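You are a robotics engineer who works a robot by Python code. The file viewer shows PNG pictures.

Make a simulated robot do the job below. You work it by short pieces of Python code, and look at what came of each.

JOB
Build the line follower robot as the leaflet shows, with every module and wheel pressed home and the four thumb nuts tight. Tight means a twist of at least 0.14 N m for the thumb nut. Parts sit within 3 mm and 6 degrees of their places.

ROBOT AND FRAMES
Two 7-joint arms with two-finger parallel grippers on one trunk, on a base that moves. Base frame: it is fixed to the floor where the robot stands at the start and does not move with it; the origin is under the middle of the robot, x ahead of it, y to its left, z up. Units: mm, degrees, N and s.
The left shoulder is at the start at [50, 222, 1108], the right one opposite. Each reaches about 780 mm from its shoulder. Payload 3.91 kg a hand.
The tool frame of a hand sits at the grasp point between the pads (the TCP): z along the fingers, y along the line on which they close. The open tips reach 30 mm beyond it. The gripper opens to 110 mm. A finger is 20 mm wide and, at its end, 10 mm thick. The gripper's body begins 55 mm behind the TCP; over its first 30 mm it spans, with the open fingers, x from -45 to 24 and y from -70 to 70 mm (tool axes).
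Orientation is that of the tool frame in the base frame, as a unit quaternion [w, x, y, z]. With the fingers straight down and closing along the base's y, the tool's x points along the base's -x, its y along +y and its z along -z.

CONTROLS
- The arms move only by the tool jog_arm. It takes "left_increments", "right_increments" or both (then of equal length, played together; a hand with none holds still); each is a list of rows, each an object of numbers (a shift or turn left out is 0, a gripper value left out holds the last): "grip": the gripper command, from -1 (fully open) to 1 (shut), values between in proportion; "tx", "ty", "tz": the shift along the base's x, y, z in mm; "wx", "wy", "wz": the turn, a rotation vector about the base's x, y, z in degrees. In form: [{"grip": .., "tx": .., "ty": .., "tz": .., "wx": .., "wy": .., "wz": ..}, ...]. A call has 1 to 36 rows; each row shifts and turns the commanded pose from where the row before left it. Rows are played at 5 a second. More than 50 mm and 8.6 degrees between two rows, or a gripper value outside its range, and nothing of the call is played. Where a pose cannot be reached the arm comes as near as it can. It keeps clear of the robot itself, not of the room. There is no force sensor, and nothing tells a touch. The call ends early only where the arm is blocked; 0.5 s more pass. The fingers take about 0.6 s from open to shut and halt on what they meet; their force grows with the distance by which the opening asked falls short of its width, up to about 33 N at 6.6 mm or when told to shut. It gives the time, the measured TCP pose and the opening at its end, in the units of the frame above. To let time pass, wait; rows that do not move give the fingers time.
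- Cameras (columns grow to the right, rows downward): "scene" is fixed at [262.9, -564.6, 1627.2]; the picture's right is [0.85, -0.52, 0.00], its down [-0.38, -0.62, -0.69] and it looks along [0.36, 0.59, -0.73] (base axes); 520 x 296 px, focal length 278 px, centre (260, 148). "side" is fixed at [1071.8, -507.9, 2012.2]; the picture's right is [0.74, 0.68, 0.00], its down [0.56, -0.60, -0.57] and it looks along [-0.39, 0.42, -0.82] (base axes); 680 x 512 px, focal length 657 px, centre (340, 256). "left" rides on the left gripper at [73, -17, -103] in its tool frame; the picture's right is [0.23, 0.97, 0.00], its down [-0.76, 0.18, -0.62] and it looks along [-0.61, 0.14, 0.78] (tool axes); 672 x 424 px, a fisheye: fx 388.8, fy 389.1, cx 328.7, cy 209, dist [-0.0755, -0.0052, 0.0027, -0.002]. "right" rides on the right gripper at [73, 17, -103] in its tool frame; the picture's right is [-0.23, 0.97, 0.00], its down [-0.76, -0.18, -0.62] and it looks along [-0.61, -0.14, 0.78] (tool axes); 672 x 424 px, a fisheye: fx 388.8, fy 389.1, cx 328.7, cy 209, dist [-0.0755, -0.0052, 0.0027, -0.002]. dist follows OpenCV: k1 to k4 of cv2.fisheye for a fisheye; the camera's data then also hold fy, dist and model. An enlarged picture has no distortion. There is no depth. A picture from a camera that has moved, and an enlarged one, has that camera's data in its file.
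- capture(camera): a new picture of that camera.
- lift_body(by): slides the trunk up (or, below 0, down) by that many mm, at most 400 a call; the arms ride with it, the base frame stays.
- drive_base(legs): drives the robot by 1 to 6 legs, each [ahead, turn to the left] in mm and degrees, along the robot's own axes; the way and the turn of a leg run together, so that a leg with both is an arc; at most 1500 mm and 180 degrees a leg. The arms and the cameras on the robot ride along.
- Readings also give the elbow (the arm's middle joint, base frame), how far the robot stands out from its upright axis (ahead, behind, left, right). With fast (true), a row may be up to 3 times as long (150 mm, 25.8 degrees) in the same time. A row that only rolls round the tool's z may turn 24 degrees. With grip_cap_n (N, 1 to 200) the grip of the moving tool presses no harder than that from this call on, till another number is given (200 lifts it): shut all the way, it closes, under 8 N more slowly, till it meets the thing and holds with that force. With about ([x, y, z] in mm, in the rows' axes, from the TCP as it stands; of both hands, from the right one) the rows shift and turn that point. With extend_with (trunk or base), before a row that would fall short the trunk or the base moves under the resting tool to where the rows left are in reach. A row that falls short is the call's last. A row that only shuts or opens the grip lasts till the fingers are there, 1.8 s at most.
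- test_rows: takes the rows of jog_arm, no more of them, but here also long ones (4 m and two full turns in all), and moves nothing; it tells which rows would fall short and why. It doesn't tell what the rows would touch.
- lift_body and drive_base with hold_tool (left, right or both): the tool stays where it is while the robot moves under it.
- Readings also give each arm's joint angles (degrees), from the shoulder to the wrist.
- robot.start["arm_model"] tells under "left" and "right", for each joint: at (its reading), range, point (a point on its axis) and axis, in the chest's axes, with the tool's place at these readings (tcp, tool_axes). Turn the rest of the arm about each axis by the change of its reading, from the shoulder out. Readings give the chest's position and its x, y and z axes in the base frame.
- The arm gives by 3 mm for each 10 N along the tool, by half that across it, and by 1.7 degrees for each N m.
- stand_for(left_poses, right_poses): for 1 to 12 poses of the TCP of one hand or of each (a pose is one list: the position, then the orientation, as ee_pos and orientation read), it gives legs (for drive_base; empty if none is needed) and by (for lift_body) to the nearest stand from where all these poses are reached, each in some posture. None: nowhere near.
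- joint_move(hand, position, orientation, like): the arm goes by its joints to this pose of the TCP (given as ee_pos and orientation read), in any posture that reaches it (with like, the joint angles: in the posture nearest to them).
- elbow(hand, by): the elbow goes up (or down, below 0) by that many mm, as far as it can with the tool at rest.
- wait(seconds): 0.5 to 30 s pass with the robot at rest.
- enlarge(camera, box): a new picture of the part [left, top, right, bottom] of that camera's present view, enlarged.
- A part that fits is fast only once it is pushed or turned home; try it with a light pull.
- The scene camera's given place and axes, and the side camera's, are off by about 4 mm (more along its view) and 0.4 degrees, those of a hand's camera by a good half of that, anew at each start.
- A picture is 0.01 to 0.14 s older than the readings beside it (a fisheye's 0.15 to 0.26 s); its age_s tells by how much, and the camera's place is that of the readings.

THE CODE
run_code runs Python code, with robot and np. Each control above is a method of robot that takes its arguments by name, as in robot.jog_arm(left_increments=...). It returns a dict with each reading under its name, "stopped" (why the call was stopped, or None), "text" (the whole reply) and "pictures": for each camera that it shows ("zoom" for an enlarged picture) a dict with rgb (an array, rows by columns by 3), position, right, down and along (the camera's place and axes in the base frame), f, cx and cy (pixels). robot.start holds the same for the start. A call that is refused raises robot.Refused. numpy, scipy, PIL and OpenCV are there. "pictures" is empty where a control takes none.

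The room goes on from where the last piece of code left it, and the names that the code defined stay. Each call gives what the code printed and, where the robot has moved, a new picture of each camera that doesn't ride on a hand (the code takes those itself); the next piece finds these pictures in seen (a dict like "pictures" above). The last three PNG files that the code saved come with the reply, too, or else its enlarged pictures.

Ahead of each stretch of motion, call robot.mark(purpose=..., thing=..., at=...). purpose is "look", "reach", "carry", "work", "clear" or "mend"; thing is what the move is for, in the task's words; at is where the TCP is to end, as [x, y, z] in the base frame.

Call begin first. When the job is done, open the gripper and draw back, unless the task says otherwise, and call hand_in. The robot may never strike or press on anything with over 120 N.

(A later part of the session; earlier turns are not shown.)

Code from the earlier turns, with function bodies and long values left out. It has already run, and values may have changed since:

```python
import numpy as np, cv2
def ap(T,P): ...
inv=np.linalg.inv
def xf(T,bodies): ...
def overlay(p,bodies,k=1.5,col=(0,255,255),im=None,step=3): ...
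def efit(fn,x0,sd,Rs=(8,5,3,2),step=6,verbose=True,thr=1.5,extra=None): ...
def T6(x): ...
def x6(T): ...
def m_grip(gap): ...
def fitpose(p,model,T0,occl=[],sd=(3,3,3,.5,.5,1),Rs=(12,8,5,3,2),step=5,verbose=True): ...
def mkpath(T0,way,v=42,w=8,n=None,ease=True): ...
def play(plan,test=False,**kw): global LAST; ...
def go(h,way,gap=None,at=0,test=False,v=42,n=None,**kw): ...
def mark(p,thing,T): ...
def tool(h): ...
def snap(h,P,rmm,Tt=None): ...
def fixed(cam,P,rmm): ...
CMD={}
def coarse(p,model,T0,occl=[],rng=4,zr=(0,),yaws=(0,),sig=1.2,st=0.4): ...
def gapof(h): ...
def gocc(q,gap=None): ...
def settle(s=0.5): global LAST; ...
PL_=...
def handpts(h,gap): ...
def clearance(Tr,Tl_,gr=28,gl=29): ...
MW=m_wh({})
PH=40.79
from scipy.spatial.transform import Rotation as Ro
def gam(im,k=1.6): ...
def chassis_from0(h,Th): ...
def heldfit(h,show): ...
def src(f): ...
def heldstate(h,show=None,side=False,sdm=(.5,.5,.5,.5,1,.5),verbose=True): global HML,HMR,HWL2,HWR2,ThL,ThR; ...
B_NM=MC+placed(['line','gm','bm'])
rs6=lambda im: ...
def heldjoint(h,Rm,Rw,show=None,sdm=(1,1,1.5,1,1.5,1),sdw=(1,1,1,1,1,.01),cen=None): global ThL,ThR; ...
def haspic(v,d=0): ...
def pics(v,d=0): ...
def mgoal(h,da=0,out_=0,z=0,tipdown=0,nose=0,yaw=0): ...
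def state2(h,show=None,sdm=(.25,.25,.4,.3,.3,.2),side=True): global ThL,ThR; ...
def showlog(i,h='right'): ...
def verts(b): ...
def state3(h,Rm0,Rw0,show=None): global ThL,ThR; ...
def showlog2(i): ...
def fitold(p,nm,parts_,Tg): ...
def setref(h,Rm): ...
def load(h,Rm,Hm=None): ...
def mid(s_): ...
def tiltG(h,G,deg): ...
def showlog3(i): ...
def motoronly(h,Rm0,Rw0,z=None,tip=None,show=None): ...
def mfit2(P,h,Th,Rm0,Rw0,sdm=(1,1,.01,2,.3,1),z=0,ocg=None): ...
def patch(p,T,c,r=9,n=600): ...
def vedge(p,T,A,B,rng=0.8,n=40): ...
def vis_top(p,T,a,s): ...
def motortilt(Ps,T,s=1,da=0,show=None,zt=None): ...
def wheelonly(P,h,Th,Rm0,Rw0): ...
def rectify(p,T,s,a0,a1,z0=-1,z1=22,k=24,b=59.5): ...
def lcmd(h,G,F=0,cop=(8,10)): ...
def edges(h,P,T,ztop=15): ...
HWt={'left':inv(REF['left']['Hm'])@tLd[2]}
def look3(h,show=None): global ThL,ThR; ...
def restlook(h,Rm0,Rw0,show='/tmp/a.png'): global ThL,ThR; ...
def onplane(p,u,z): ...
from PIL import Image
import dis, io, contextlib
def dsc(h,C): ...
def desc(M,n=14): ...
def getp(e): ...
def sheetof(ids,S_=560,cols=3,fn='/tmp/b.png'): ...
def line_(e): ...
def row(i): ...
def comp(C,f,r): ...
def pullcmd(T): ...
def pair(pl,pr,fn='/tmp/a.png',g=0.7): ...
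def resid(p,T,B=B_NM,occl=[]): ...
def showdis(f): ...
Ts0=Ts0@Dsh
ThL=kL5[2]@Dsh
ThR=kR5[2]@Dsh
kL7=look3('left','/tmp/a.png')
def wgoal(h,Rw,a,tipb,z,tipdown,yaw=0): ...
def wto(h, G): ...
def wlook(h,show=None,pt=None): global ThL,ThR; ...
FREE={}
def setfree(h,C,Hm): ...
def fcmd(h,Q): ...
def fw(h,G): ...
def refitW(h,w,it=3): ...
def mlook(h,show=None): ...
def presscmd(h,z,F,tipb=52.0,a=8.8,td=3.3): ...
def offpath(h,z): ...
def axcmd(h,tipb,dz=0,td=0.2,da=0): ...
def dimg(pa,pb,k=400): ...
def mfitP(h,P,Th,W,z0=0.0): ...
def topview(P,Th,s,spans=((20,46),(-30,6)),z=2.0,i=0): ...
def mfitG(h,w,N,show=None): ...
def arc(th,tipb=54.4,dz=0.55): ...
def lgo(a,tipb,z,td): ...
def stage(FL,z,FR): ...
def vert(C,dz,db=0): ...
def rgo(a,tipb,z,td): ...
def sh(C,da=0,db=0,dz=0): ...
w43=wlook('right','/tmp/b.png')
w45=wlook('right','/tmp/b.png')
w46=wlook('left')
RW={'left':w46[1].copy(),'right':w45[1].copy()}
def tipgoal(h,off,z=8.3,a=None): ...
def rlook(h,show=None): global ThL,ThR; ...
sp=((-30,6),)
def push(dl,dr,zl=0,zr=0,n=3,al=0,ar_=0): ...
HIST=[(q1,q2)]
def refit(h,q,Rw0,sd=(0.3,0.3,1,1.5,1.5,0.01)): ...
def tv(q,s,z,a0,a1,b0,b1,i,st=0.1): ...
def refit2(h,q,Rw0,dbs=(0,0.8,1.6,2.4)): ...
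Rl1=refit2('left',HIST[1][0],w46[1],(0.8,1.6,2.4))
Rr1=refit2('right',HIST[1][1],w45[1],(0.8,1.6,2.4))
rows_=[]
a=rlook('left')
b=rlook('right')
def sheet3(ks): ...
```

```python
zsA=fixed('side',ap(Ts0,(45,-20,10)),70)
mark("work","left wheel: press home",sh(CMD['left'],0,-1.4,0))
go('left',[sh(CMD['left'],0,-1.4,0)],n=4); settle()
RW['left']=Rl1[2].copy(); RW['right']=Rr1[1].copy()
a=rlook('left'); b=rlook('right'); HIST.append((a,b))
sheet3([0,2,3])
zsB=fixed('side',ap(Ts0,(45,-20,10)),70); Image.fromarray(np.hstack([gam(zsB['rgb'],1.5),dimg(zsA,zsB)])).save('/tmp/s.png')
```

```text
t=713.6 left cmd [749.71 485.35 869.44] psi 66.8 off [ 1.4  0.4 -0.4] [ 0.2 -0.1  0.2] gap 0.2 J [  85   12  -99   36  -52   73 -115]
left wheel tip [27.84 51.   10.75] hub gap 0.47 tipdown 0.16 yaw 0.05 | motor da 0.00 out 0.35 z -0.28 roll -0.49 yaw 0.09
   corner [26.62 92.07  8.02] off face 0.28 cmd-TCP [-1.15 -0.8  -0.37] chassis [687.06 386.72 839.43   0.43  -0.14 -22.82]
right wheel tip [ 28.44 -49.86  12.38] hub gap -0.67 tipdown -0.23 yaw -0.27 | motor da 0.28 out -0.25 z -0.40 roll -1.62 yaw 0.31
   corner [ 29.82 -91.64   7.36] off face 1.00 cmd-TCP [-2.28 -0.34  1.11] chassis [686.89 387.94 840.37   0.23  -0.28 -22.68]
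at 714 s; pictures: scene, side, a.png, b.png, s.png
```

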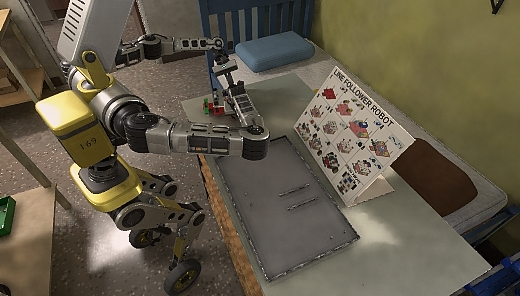

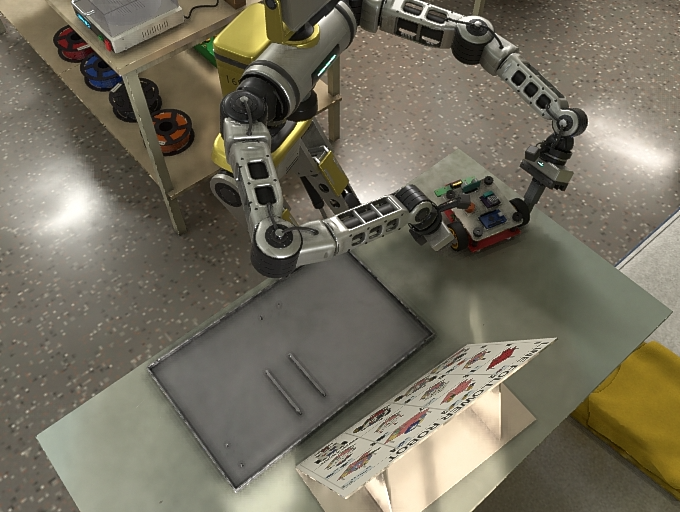

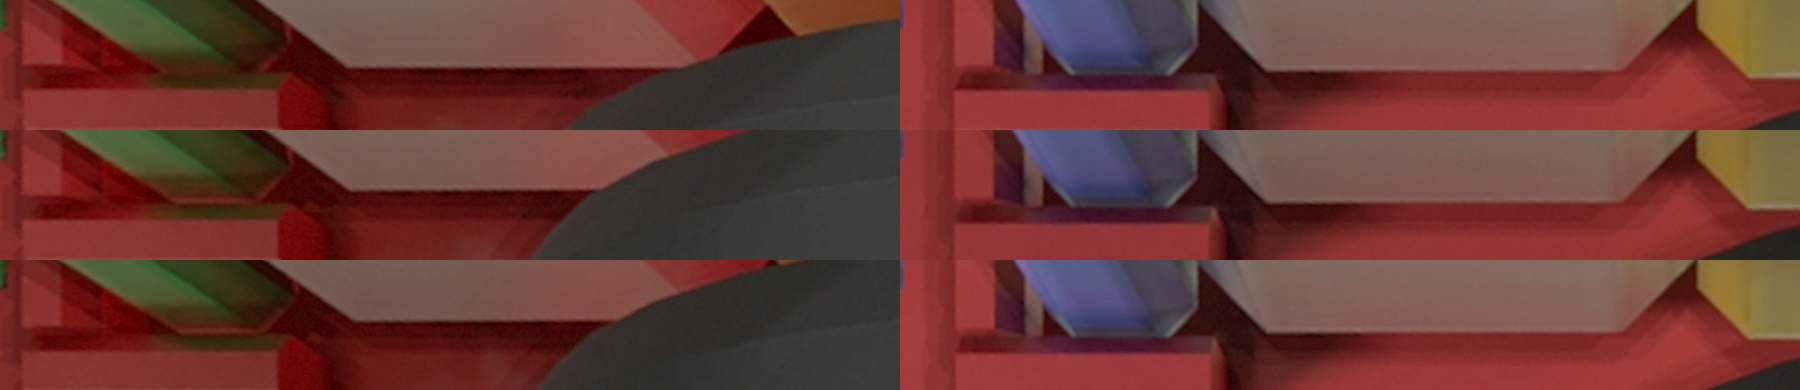

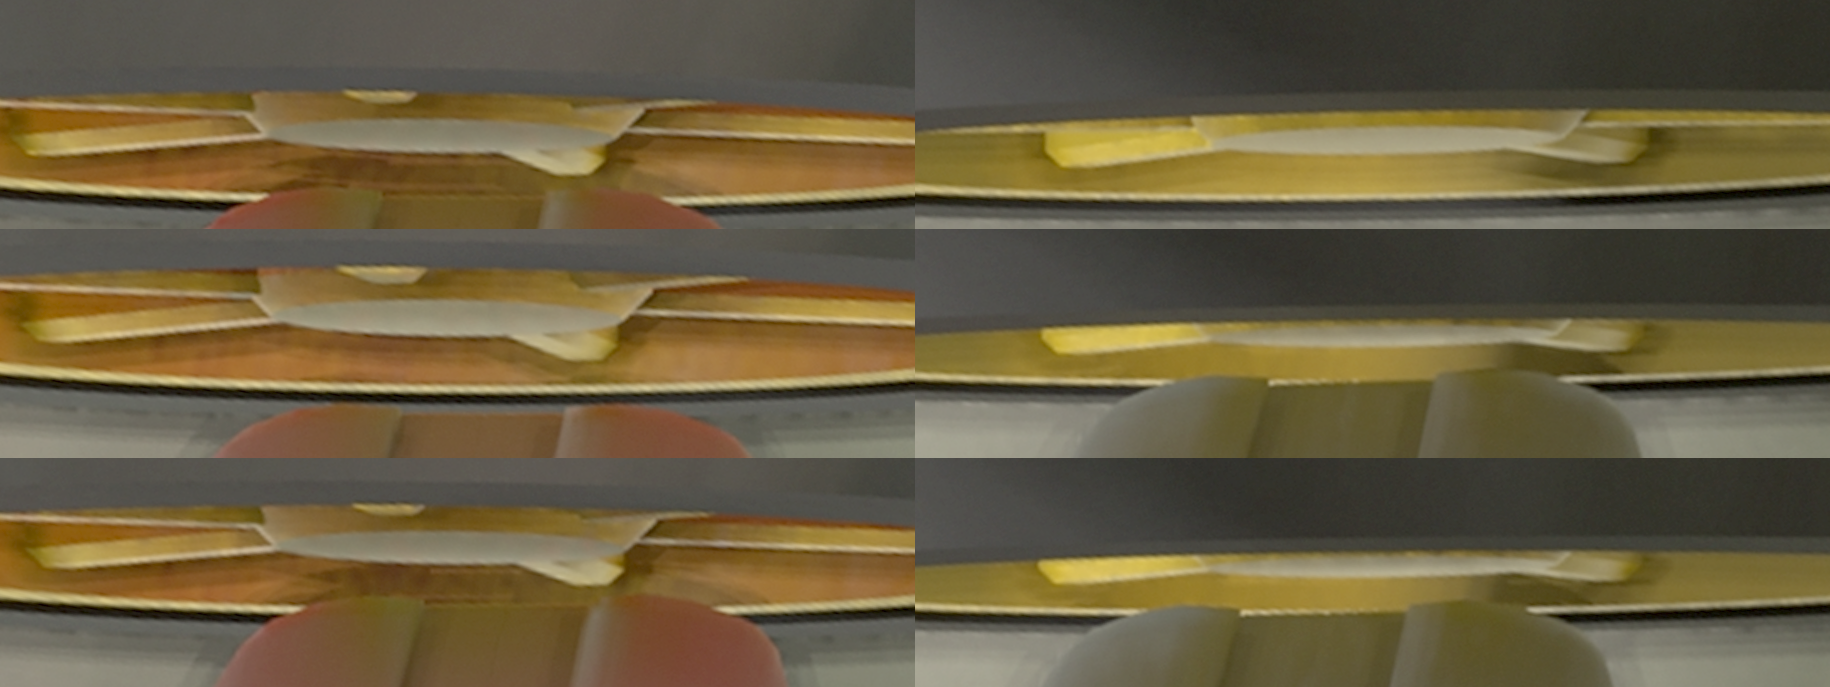

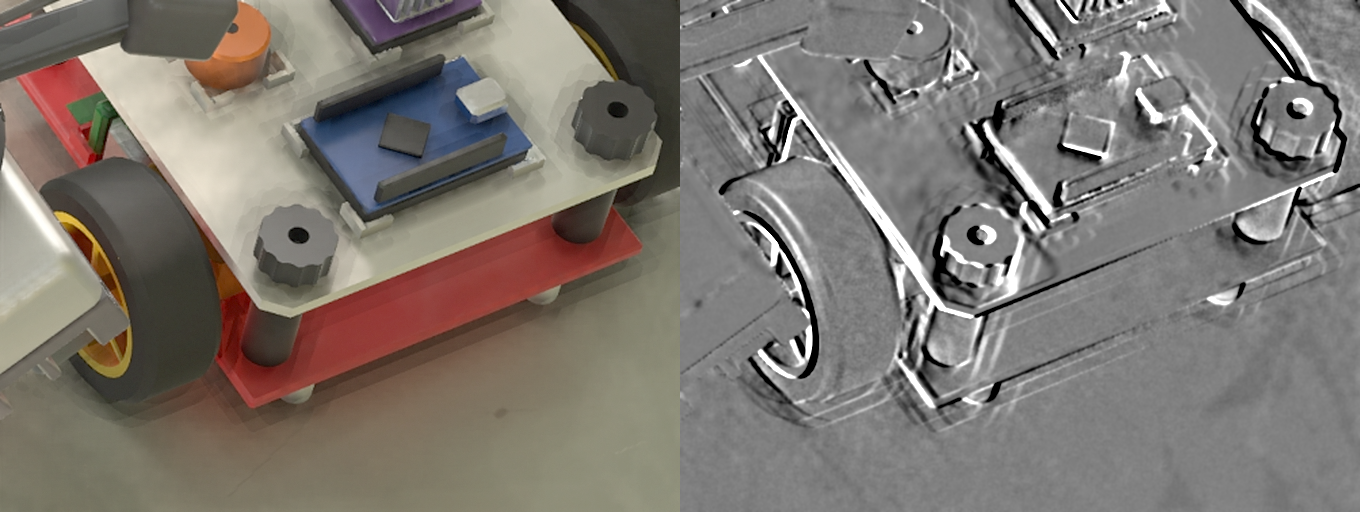

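```python
a,b=HIST[-1]
setfree('left',CMD['left'],a[1]); setfree('right',CMD['right'],b[1])
Ts0=Ts0@inv(kL7[2])@a[3]@T6([0,0,0,0,0,0]) if False else Ts0
with contextlib.redirect_stdout(io.StringIO()):
    og=xf(tool('left'),m_grip(0))+xf(tool('right'),m_grip(0))+xf(Ts0@RW['left'],MW)+xf(Ts0@RW['right'],MW)
    zs_n=fixed('side',ap(Ts0,(-10,0,25)),110)
    T_=coarse(zs_n,B_NM,Ts0,og,3,(0,),np.arange(-1.5,1.6,0.5)); T_=fitpose(zs_n,B_NM,T_,og,sd=(2,2,0.3,0.5,0.5,1),Rs=(6,4,3,2,2))
print(x6(Ts0),x6(T_)); Ts0=T_
Rch=T6([0,0,0,0,0,-22.7])[:3,:3]
Wr_=wgoal('right',w45[1],28.4,50.3,12.1,0.3)
Qg=Wr_@inv(HWt['right']); Cg=fcmd('right',Qg)
pr_=[sh(CMD['right'],0,-2.5,0.5),sh(CMD['right'],-0.5,-4,1),sh(CMD['right'],-1,-4,1.5),sh(CMD['right'],-1.2,-3,2)]+list(mkpath(sh(CMD['right'],-1.2,-3,2),[Cg],n=5))
# left: lowest corner of the shut tips over the deck
Q0=FREE['left'][1]; cs=np.array([[x,y,30.] for x in(-10,10) for y in(-10,10)]); P_=ap(Q0,cs); print(P_.round(1)); LOWC=cs[np.argmin(P_[:,2])]
def deckgoal(a_,b_,z):
    Q=Q0.copy(); Q[:3,3]+=np.array([a_,b_,z])-ap(Q0,LOWC); return Q
Qd=deckgoal(38,54,41.5); print(ap(Qd,cs).round(1), 'cam',ap(Qd,(73,-17,-103)).round(0))
for m in m_grip(0): print(ap(Qd,m.V).min(0).round(0),ap(Qd,m.V).max(0).round(0))
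```

```text
[688.65 387.04 840.57   0.08  -0.45 -22.37] [688.25 388.02 840.59   0.16  -0.52 -22.82]
[[ 39.  109.7   1.9]
 [ 19.9 109.7  -4. ]
 [ 36.2  92.1  11. ]
 [ 17.1  92.1   5.1]]
[[57.1 54.  47.4]
 [38.  54.  41.5]
 [54.3 36.4 56.4]
 [35.2 36.4 50.5]] cam [ 18.  44. 199.]
[-48.  64.  93.] [ 82. 132. 194.]
[13. 36. 41.] [ 48.  95. 125.]
[ 7. 46. 60.] [ 40.  96. 126.]
[22. 36. 44.] [ 58.  95. 128.]
[23. 46. 65.] [ 57.  96. 131.]
at 714 s; pictures: 2925_zoom.png
```

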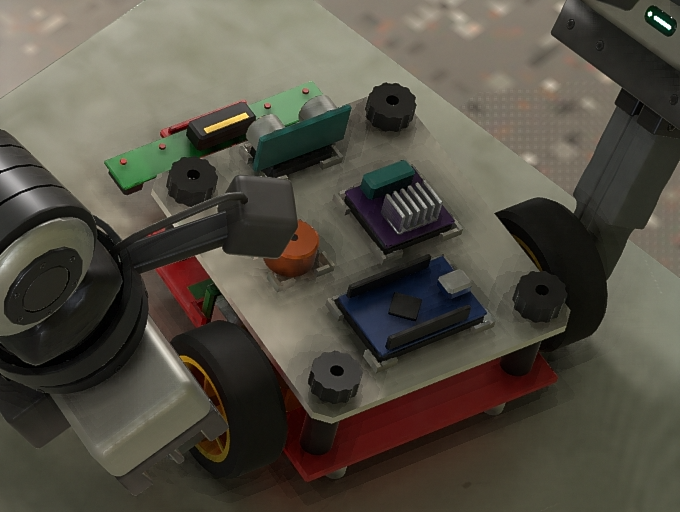

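```python
wl_=[fcmd('left',deckgoal(*g)) for g in [(20,114.5,-1),(21,115,34),(22,101,50),(23,68,48),(23,55,42.0)]]
pl_=[wl_[0]]+list(mkpath(wl_[0],wl_[1:],n=9))
pr_=[pr_[0]]+pr_
print(len(pl_),len(pr_))
mark("mend","right wheel",Cg)
play({'left':(pl_,{}),'right':(pr_,{1:74})}); settle()
RW['right']=Wr_.copy()
ThR=ThR; 
z=snap('right',ap(ThR,(28,-70,12)),55); zl_=snap('left',ap(ThL,(28,55,38)),55)
Image.fromarray(np.hstack([gam(z['rgb'],1.5),gam(zl_['rgb'],1.5)])).save('/tmp/a.png')
```

```text
10 10
 t=716.4 left cmd [731.5  433.67 915.4 ] psi 66.8 off [-1.3 -0.3  0.1] [ 0.1 -0.   0.2] gap 0.2 J [  91   15 -101   53  -52   68 -102]
 t=716.4 right cmd [676.59 289.8  872.49] psi -113.5 off [ 0.7 -1.2  0.1] [-0.4 -0.3  0.5] gap 74.0 J [  80   46  -92  107 -104   53   10]
at 717 s; pictures: scene, side, a.png
```

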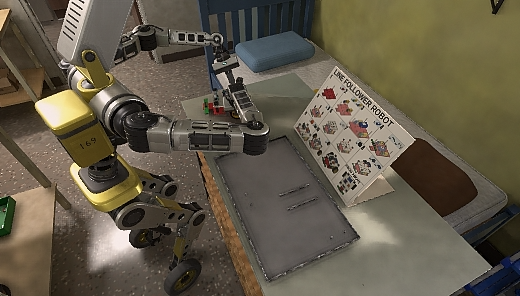

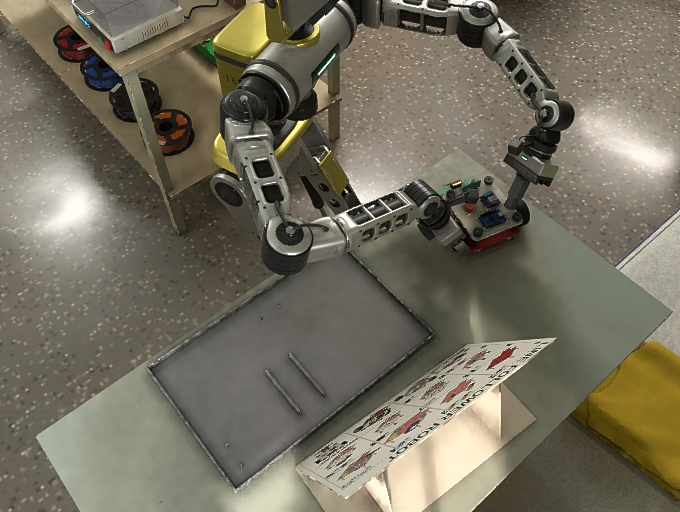

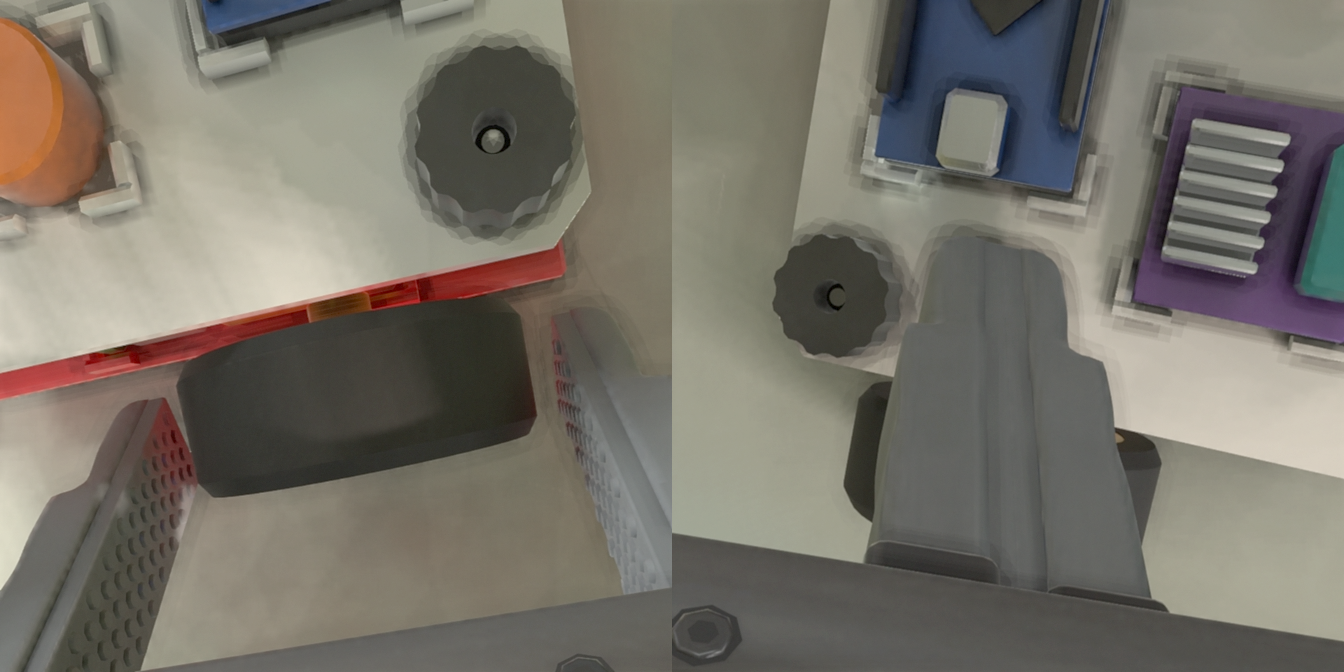

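```python
C_=sh(CMD['right'],-0.8,0,0)
mark("mend","right wheel",sh(C_,0,-3,0))
play({'right':([C_,C_,C_,C_,sh(C_,0,-1,0),sh(C_,0,-2.1,0),sh(C_,0,-3.2,0)],{1:0})},grip_cap_n=200); settle()
w47=wlook('right','/tmp/b.png'); HR_=refitW('right',w47,2)
mfitP('right',w47[2],w47[3],tool('right')@HR_)
Image.fromarray(np.vstack([topview(w43[2],w43[3],-1),topview(w47[2],w47[3],-1)])).save('/tmp/a.png')
```

```text
t=718.8 right cmd [674.62 287.16 872.49] psi -113.5 off [-0.5 -0.2 -1.1] [-0.4 -0.3  0.4] gap 63.4 J [  80   47  -93  108 -105   53   11]
right rigid tip [ 27.64 -51.71  13.34] tipdown 0.45 yaw -0.28
right fit   tip [ 27.71 -51.53  12.39] tipdown 0.78 yaw -0.23
   TCP [ 27.88 -95.41  32.29] cmd-TCP z 840.20 chassis [686.02 386.63 839.83   0.36  -0.19 -22.93]
right tip [ 27.71 -51.53  12.36] centre [ 27.82 -80.31  12.75] tipdown 0.78 yaw -0.22
right tip [ 27.7  -51.52  12.33] centre [ 27.81 -80.31  12.72] tipdown 0.78 yaw -0.22
right motor da -0.35 out 0.53 z 0.05 | roll out -1.03 pitch 0.12 yaw 0.45
at 719 s; pictures: scene, side, b.png, a.png
```

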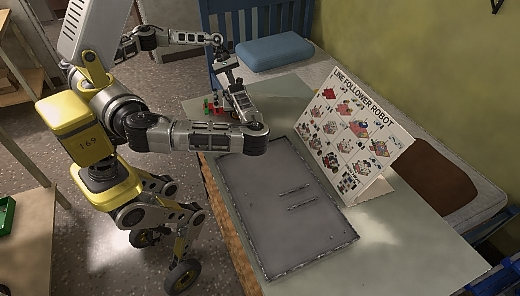

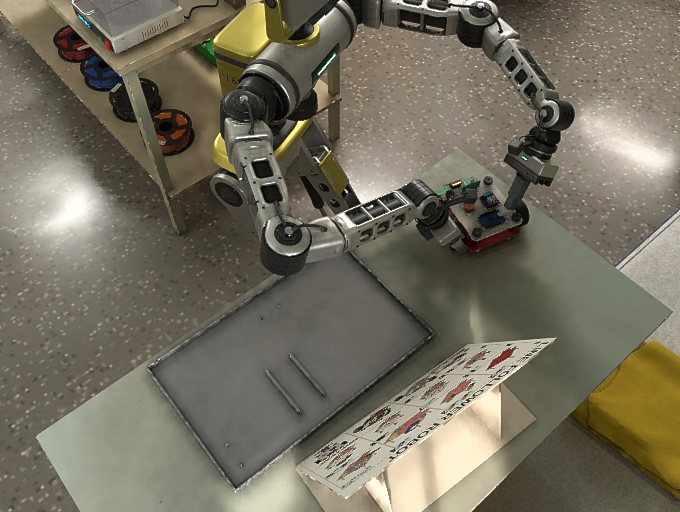

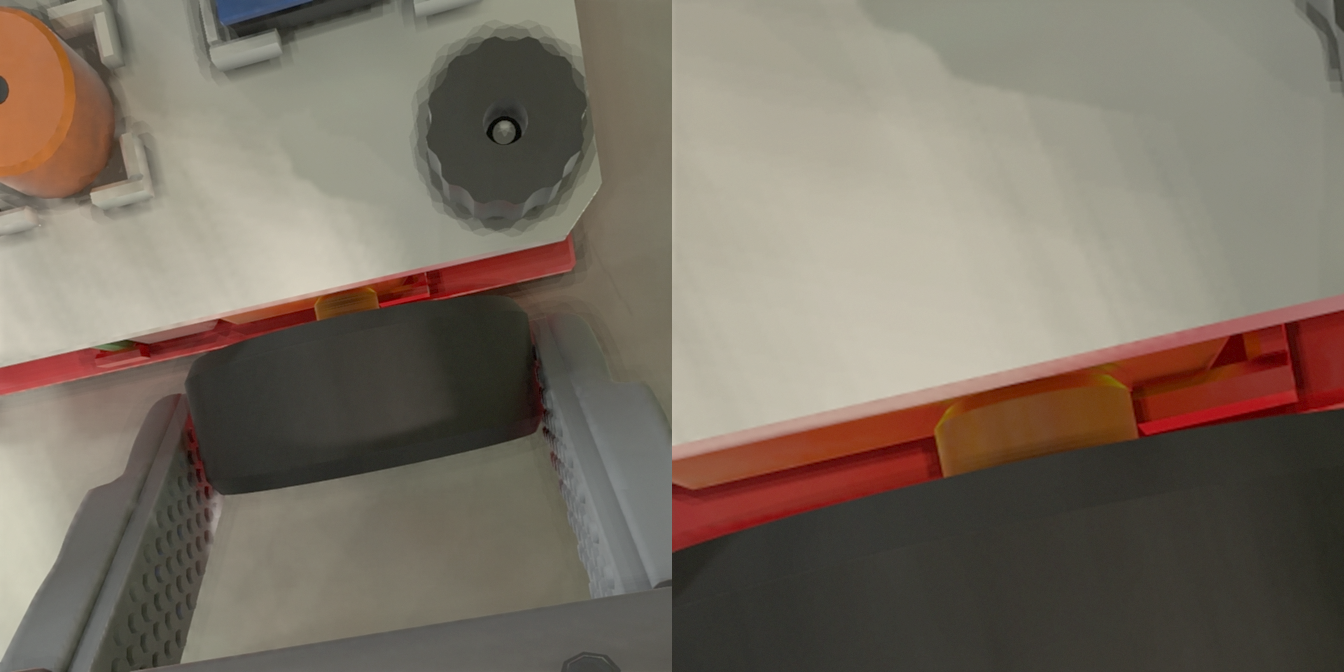

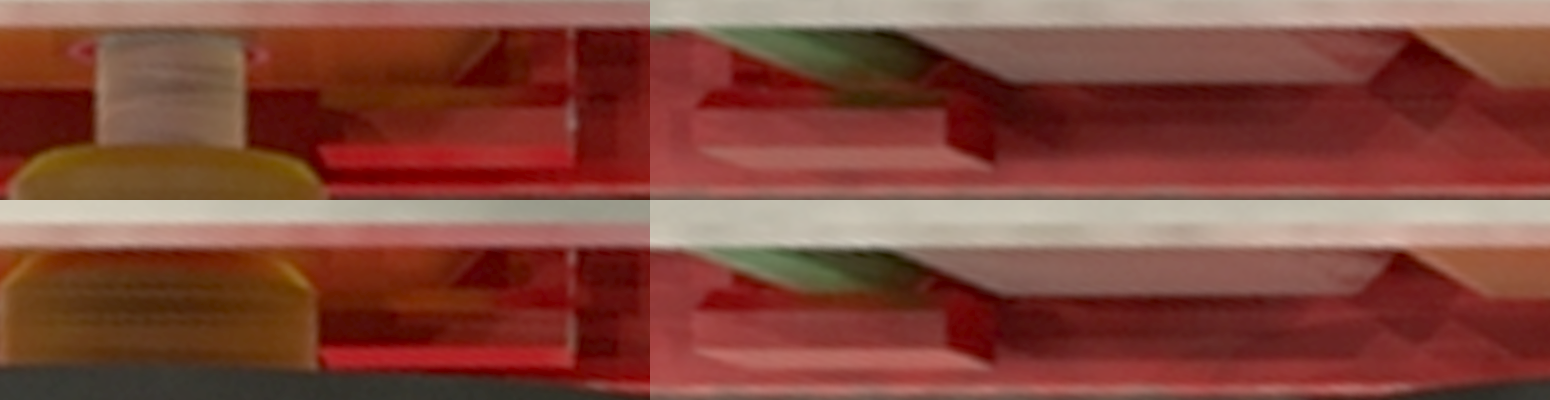

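```python
HWt['right']=HR_
HmR=inv(w47[3])@tool('right'); setfree('right',CMD['right'],HmR); RwR=HmR@HR_
def clook(h,pt=(5,0,38),r=85):
    """chassis only, from this hand's camera"""
    global ThL,ThR
    s=1 if h=='left' else -1; Tt=tool(h); Th=ThL if s>0 else ThR
    P=[snap(h,ap(Th,pt),r,Tt)]
    oc=gocc(P[0])+xf(Th@RW['left'],MW)
    if h=='left': oc=oc+xf(tool('right'),m_grip(gapof('right')))+xf(tool('right')@HWt['right'],MW)
    Th=coarse(P[0],B_NM,Th,oc,4,(-1,0,1))
    fn=lambda x:[(p,xf(Th@T6(x),B_NM)+oc) for p in P]
    x=efit(fn,np.zeros(6),(2,2,2,0.7,0.7,0.8),Rs=(10,7,5,3,2,2),step=4,verbose=False); Th=Th@T6(x)
    if s>0: ThL=Th
    else: ThR=Th
    Hm=inv(Th)@Tt
    print(h,'chassis',x6(Th),'low corner',ap(Hm,LOWC).round(2),'cmd-TCP z %.2f'%(CMD[h][2,3]-Hm[2,3]))
    return Hm,P,Th
c1=clook('left',(10,15,38)); setfree('left',CMD['left'],c1[0]); Q0=c1[0]
Qx=deckgoal(25,-36,42)
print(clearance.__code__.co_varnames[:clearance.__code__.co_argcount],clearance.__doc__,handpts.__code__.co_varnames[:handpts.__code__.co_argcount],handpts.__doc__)
print('cams',ap(Qx,(73,-17,-103)).round(0),ap(HmR,(73,17,-103)).round(0))
for m in m_grip(0): print(ap(Qx,m.V).min(0).round(0),ap(Qx,m.V).max(0).round(0))
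Image.fromarray(overlay(c1[1][0],xf(c1[2],B_NM),k=1)).save('/tmp/a.png')
```

```text
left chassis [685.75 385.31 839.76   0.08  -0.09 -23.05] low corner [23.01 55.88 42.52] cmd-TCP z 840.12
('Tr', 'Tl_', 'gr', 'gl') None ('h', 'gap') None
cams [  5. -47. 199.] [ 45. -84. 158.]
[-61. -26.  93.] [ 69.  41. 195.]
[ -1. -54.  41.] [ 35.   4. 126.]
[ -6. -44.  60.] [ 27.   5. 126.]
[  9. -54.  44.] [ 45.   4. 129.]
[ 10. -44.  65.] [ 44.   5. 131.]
at 719 s; pictures: a.png
```

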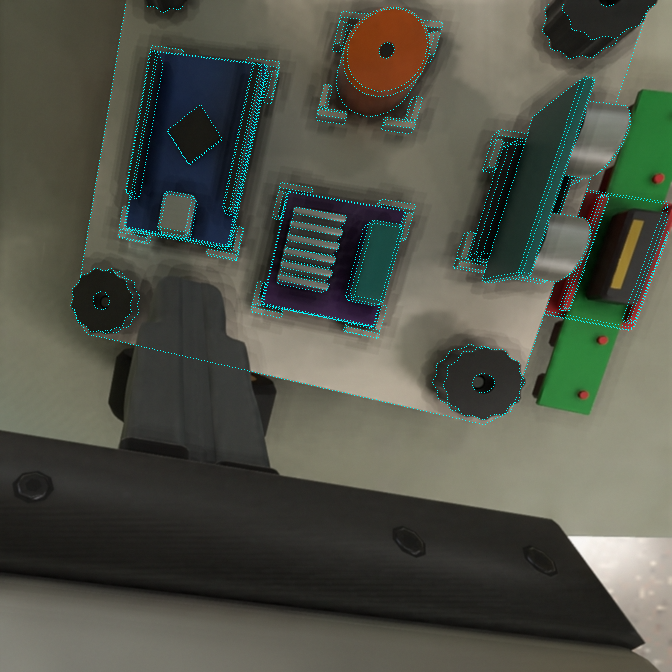

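```python
wl_=[fcmd('left',deckgoal(*g)) for g in [(24,52,56),(25,35,63),(25,-28,63),(25,-37,55),(25,-36.5,41.8)]]
pl_=list(mkpath(CMD['left'],wl_,n=10))
def rgo(a,tipb,z,td): return fw('right',wgoal('right',RwR,a,tipb,z,td))
pr_=[rgo(27.9,51.3,14,0.7),rgo(28,51.1,16.5,0.6),rgo(28,51.1,19,0.6),rgo(28,51.1,19.5,0.6),rgo(28,51.1,19,0.6),rgo(28,51.1,17,0.6),rgo(28,51.1,15.5,0.6),rgo(28,51.1,14.2,0.6),rgo(28,51.2,13.2,0.6),rgo(28,51.3,12.5,0.6)]
print('clear',clearance(pr_[3],pl_[-1],63,0),clearance(pr_[-1],pl_[-3],63,0))
play({'left':(pl_,{}),'right':(pr_,{})},test=True)
```

```text
clear 1.1376876995680456 13.021549033938966
10 rows: every row is in reach
at 719 s; pictures: scene, side
```

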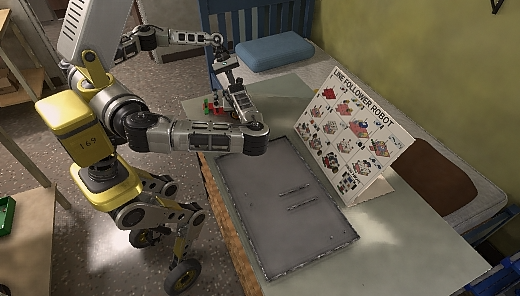

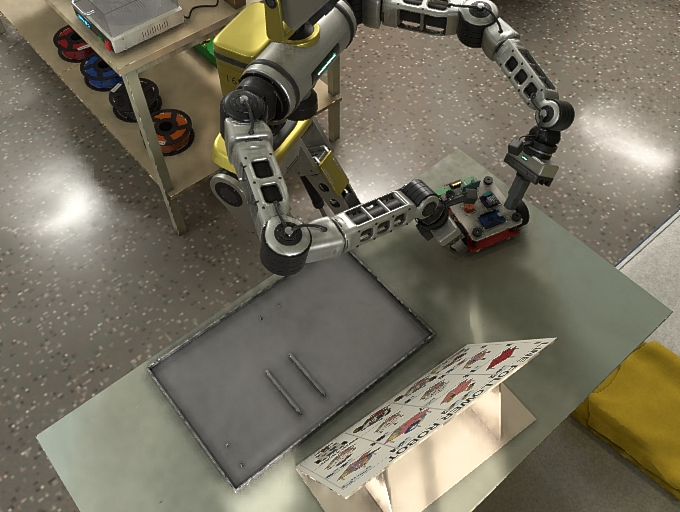

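```python
def deckgoal2(a_,b_,z,lean=0,fwd=0):
    Q=np.eye(4); Q[:3,:3]=Ro.from_rotvec(np.radians([-lean,-fwd,0])).as_matrix()@Q0[:3,:3]
    Q[:3,3]=np.array([a_,b_,z])-Q[:3,:3]@LOWC; return Q
for lean,fwd in ((0,0),(4,0),(0,8),(4,8),(4,12),(6,12)):
    Q=deckgoal2(26,-37,38.6,lean,fwd); C=fcmd('left',Q)
    print(lean,fwd,'cam',ap(Q,(73,-17,-103)).round(0),'t',Q[:3,2].round(2),'clear %.0f %.0f'%(clearance(pr_[3],C,63,0),clearance(pr_[-1],C,63,0)))
wl_=[fcmd('left',deckgoal2(*g)) for g in [(24,52,56,0,1),(25,35,63,1,3),(26,-28,64,4,10),(26,-38,55,4,11),(26,-37.5,41.8,4,11)]]
pl_=list(mkpath(CMD['left'],wl_,n=10))
play({'left':(pl_,{}),'right':(pr_,{})},test=True)
print(ap(deckgoal2(26,-37.5,38.6,4,11),cs).round(1))
```

```text
0 0 cam [  6. -48. 196.] t [ 0.26 -0.47 -0.84] clear 1 2
4 0 cam [  6. -37. 196.] t [ 0.26 -0.52 -0.81] clear 4 7
0 8 cam [-16. -48. 192.] t [ 0.38 -0.47 -0.8 ] clear 7 8
4 8 cam [-16. -37. 192.] t [ 0.37 -0.52 -0.77] clear 11 13
4 12 cam [-27. -37. 189.] t [ 0.43 -0.52 -0.74] clear 21 22
6 12 cam [-27. -32. 189.] t [ 0.43 -0.55 -0.72] clear 23 25
10 rows: every row is in reach
[[ 43.6 -36.9  48. ]
 [ 26.  -37.5  38.6]
 [ 39.1 -54.   57.5]
 [ 21.5 -54.5  48.1]]
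at 719 s; pictures: scene, side
```

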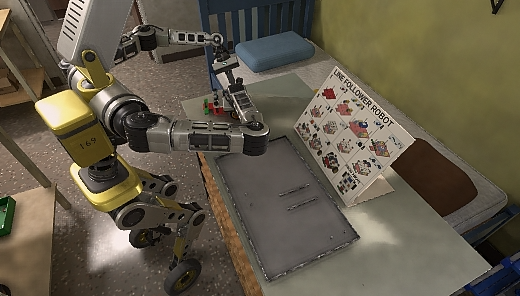

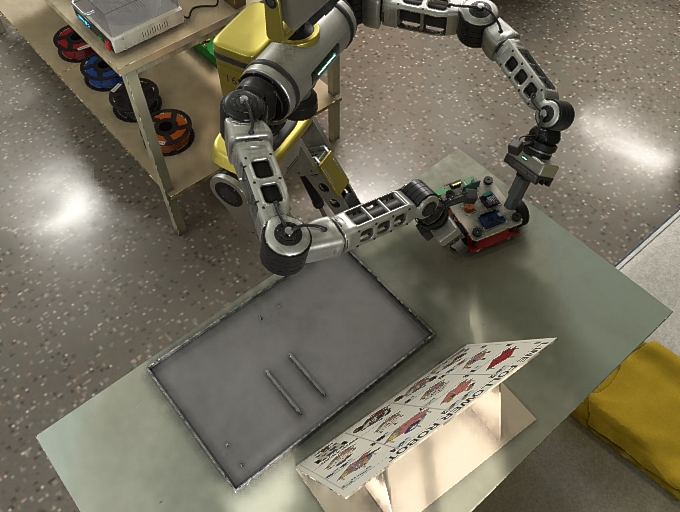

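```python
from scipy.spatial import cKDTree, ConvexHull
def dense(V,n=3000,rng=np.random.default_rng(0)):
    hl=ConvexHull(V); tri=V[hl.simplices]; A=np.linalg.norm(np.cross(tri[:,1]-tri[:,0],tri[:,2]-tri[:,0]),axis=1)
    i=rng.choice(len(tri),n,p=A/A.sum()); u=rng.dirichlet((1,1,1),n)
    return np.vstack([V,(tri[i]*u[:,:,None]).sum(1)])
MODS={k:cKDTree(np.vstack([dense(ap(PL_[k][0],m),1500) for m in PL_[k][1] if isinstance(m,np.ndarray)])) for k in('drv','ctl','buz','us')}
cyl=lambda c,r,z0,z1:np.array([[c[0]+r*np.cos(t),c[1]+r*np.sin(t),z] for t in np.linspace(0,6.28,24) for z in(z0,z1)])
MODS['nuts']=cKDTree(np.vstack([dense(cyl((x,y),11.5,38.6,50),1200) for x in(-58,58) for y in(-50,50)]))
def handcloud(gap): return np.vstack([dense(m.V,4000) for m in m_grip(gap)]+[dense(np.array([[x,y,z] for x in(-45,-20) for y in(-22,22) for z in(-110.,-55)]),1500)])
HC0=handcloud(0)
def moddist(Q,HC=HC0): 
    P_=ap(Q,HC); return {k:round(float(t.query(P_)[0].min()),1) for k,t in MODS.items()}
for lean,fwd in ((0,0),(4,8),(3,10),(4,11)):
    print(lean,fwd,moddist(deckgoal2(26,-37.5,38.6,lean,fwd)))
for g in [(24,52,56,0,1),(25,35,63,1,3),(25.5,0,64,2,6),(26,-28,64,3,9),(26,-38,55,3,10)]: print(g,moddist(deckgoal2(*g)))
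```

```text
0 0 {'drv': 32.8, 'ctl': 5.5, 'buz': 13.9, 'us': 26.5, 'nuts': 2.6}
4 8 {'drv': 23.5, 'ctl': 4.3, 'buz': 10.2, 'us': 12.0, 'nuts': 4.7}
3 10 {'drv': 23.5, 'ctl': 4.7, 'buz': 9.5, 'us': 9.9, 'nuts': 5.2}
4 11 {'drv': 21.7, 'ctl': 4.4, 'buz': 9.0, 'us': 7.7, 'nuts': 5.6}
(24, 52, 56, 0, 1) {'drv': 16.9, 'ctl': 18.7, 'buz': 61.0, 'us': 66.2, 'nuts': 12.2}
(25, 35, 63, 1, 3) {'drv': 20.0, 'ctl': 16.5, 'buz': 49.4, 'us': 64.8, 'nuts': 21.3}
(25.5, 0, 64, 2, 6) {'drv': 22.8, 'ctl': 9.6, 'buz': 30.4, 'us': 50.6, 'nuts': 40.1}
(26, -28, 64, 3, 9) {'drv': 35.3, 'ctl': 10.9, 'buz': 26.5, 'us': 35.9, 'nuts': 26.6}
(26, -38, 55, 3, 10) {'drv': 37.9, 'ctl': 13.0, 'buz': 20.9, 'us': 25.5, 'nuts': 15.5}
at 719 s; pictures: none, as the robot has not moved
```

```python
wl_=[fcmd('left',deckgoal2(*g)) for g in [(24,52,56,0,1),(25,35,63,1,3),(26,-28,64,3,9),(26,-38.5,55,3,10),(26,-38,41.5,3,10)]]
pl_=list(mkpath(CMD['left'],wl_,n=10))
mark("mend","right motor: lift clear and rest on its catch",pr_[-1])
play({'left':(pl_,{}),'right':(pr_,{})}); settle()
w48=wlook('right','/tmp/b.png'); mfitP('right',w48[2],w48[3],w48[3]@w48[0],1.0)
c2=clook('left',(10,-10,38))
zs_n=fixed('side',ap(Ts0,(20,-30,60)),100); Image.fromarray(gam(zs_n['rgb'],1.4)).save('/tmp/s.png')
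```

```text
t=721.7 left cmd [693.46 349.67 913.63] psi 68.0 off [ 1.4 -1.7 -0. ] [0.1 0.2 0.2] gap 0.2 J [  92   18 -103   76  -57   46  -90]
 t=721.7 right cmd [674.8  287.25 872.53] psi -113.7 off [-0.8  0.7 -0.3] [-0.4 -0.3  0.2] gap 63.4 J [  81   47  -93  108 -105   53   12]
right rigid tip [ 28.36 -51.5   13.2 ] tipdown 0.55 yaw 0.21
right fit   tip [ 28.34 -51.47  13.05] tipdown 0.53 yaw 0.22
   TCP [ 28.21 -95.46  32.99] cmd-TCP z 839.54 chassis [686.21 387.25 840.63   0.5   -0.23 -23.03]
right motor da 0.23 out 0.21 z 0.69 | roll out 0.15 pitch 0.03 yaw -0.10
left chassis [686.88 383.73 840.08  -0.13  -0.31 -23.22] low corner [ 26.51 -37.13  41.05] cmd-TCP z 840.51
at 722 s; pictures: scene, side, b.png, s.png
```

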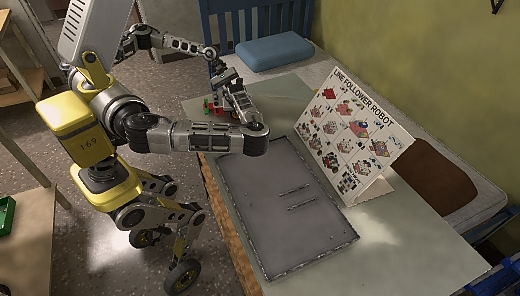

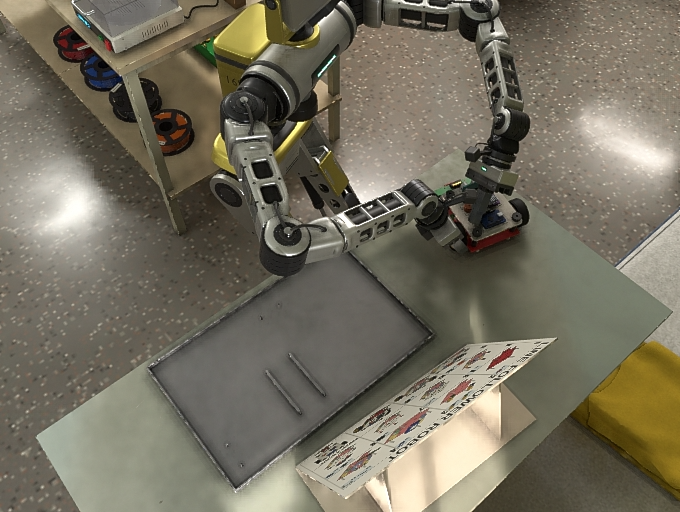

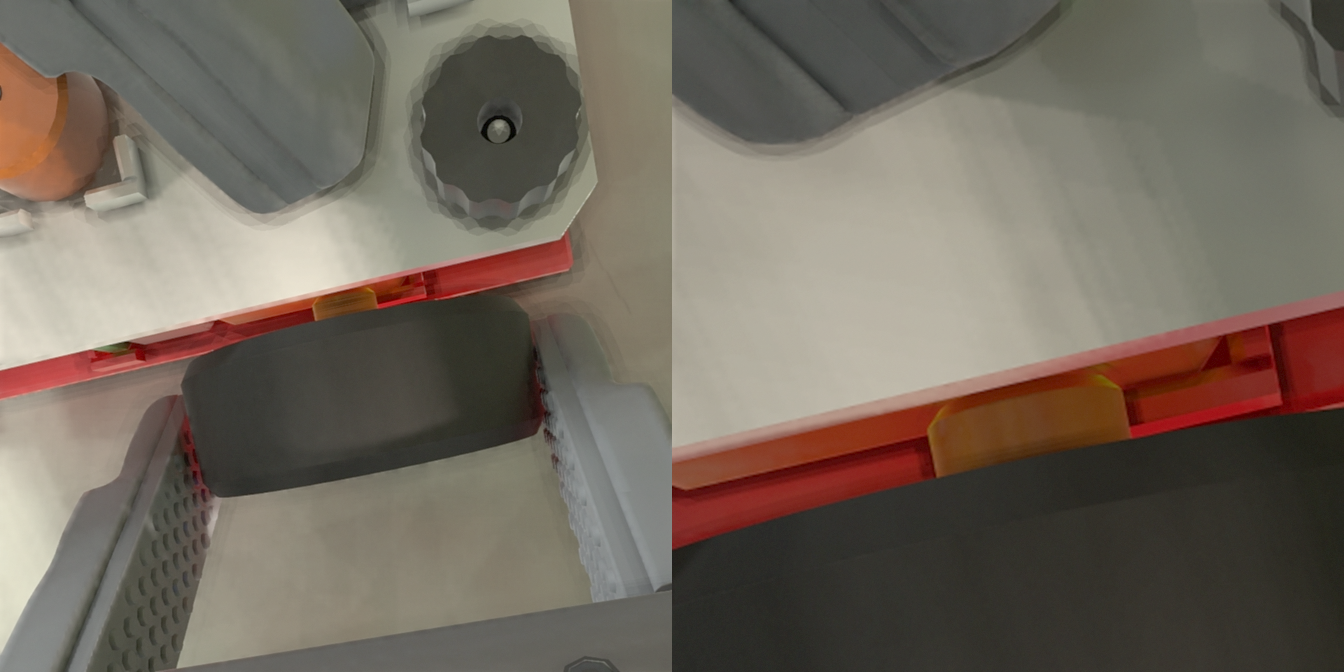

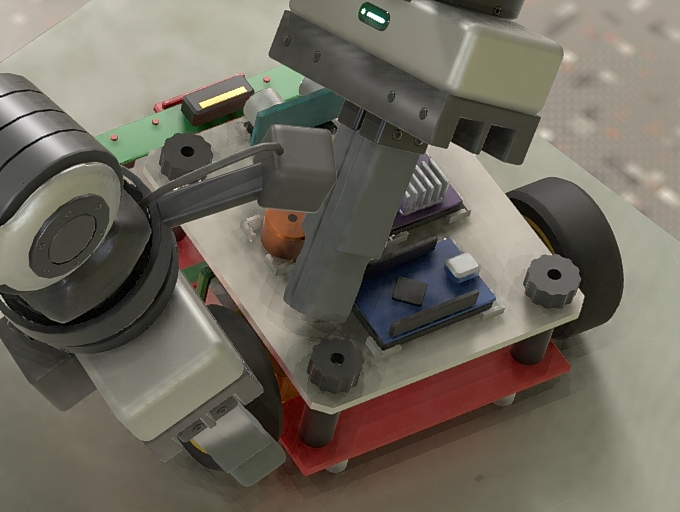

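```python
zsA=fixed('side',ap(Ts0,(45,10,10)),90)
CLh=CMD['left'].copy()
pl_=[sh(CLh,0,-0.4,-2),sh(CLh,0.1,-0.7,-3.5),sh(CLh,0.2,-1.0,-5),sh(CLh,0.35,-1.35,-6.8),sh(CLh,0.5,-1.7,-8.5)]
mark("mend","car: steady it by the deck",pl_[-1])
play({'left':(pl_,{})}); settle()
c3=clook('left',(10,-10,38)); w49=wlook('right')
zsB=fixed('side',ap(Ts0,(45,10,10)),90); Image.fromarray(np.hstack([gam(zsB['rgb'],1.5),dimg(zsA,zsB)])).save('/tmp/s.png')
```

```text
t=723.4 left cmd [693.27 347.91 905.13] psi 68.0 off [-1.   1.5  5.1] [-0.4 -0.   0.3] gap 0.2 J [  92   19 -103   76  -57   46  -90]
left chassis [685.93 384.64 839.67   0.53  -0.62 -23.24] low corner [ 26.37 -37.23  38.8 ] cmd-TCP z 834.39
right rigid tip [ 27.91 -50.91  12.94] tipdown 0.80 yaw 0.27
right fit   tip [ 27.96 -50.72  13.11] tipdown 0.38 yaw 0.31
   TCP [ 27.75 -94.79  32.92] cmd-TCP z 839.61 chassis [685.12 385.38 840.05   0.49  -0.42 -22.97]
at 724 s; pictures: scene, side, s.png
```

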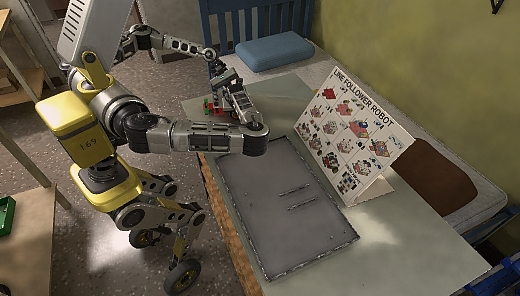

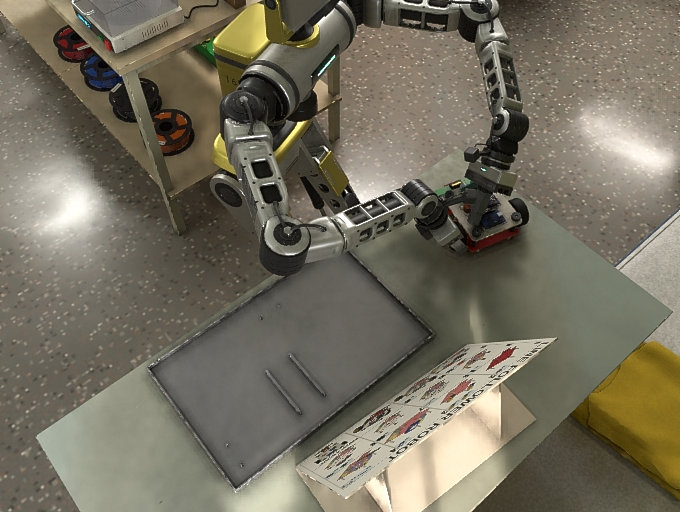

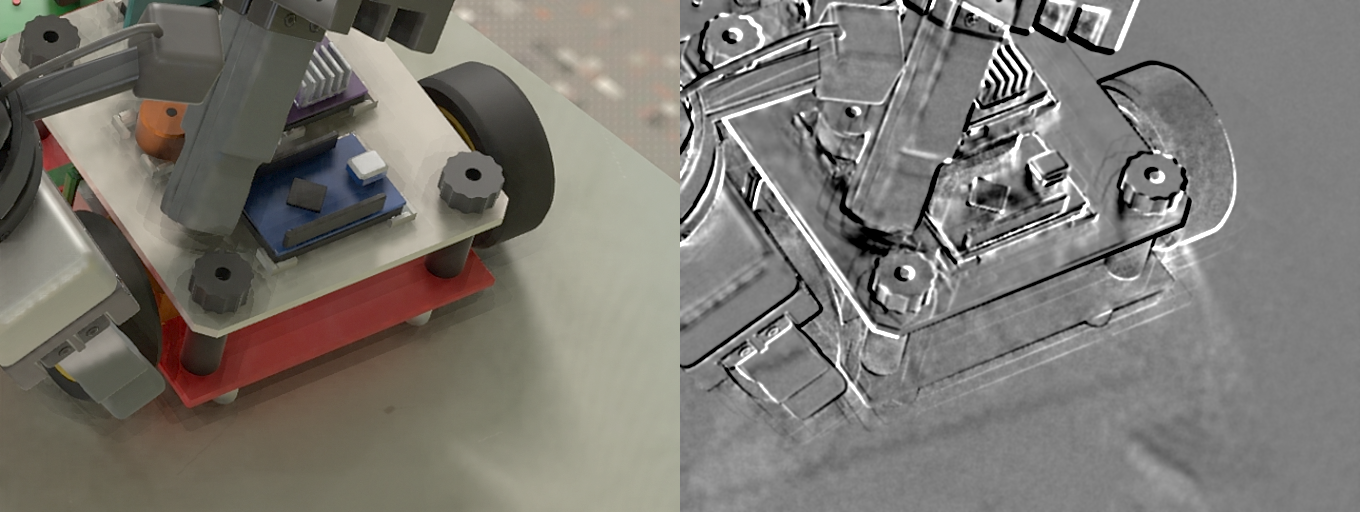

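```python
CRp=sh(CMD['right'],0,-6.8,0.8); CRp[:3,:3]=Ro.from_rotvec(Rch@np.radians([-1.0,0,0])).as_matrix()@CRp[:3,:3]
mark("mend","right wheel: pull off its motor",CRp)
go('right',[CRp],n=3); settle()
w50=wlook('right','/tmp/b.png'); mfitP('right',w50[2],w50[3],w50[3]@w50[1],1.0)
c4=clook('left',(10,-10,38))
```

```text
t=725.5 right cmd [672.18 280.98 873.33] psi -113.7 off [ 0.5  1.7 -0.7] [-0.1 -0.4  0.3] gap 63.4 J [  81   48  -93  108 -104   53   11]
right rigid tip [ 28.35 -54.58  12.32] tipdown 1.29 yaw -0.25
right fit   tip [ 28.34 -54.54  12.23] tipdown 1.23 yaw -0.21
   TCP [ 28.55 -98.28  32.68] cmd-TCP z 840.65 chassis [685.64 384.39 839.86   0.45  -0.21 -23.41]
right motor da -0.15 out -0.08 z 1.23 | roll out 0.33 pitch 0.33 yaw -0.02
left chassis [686.   381.11 839.75  -0.16  -0.27 -23.6 ] low corner [ 26.27 -36.94  38.85] cmd-TCP z 834.30
at 726 s; pictures: scene, side, b.png
```

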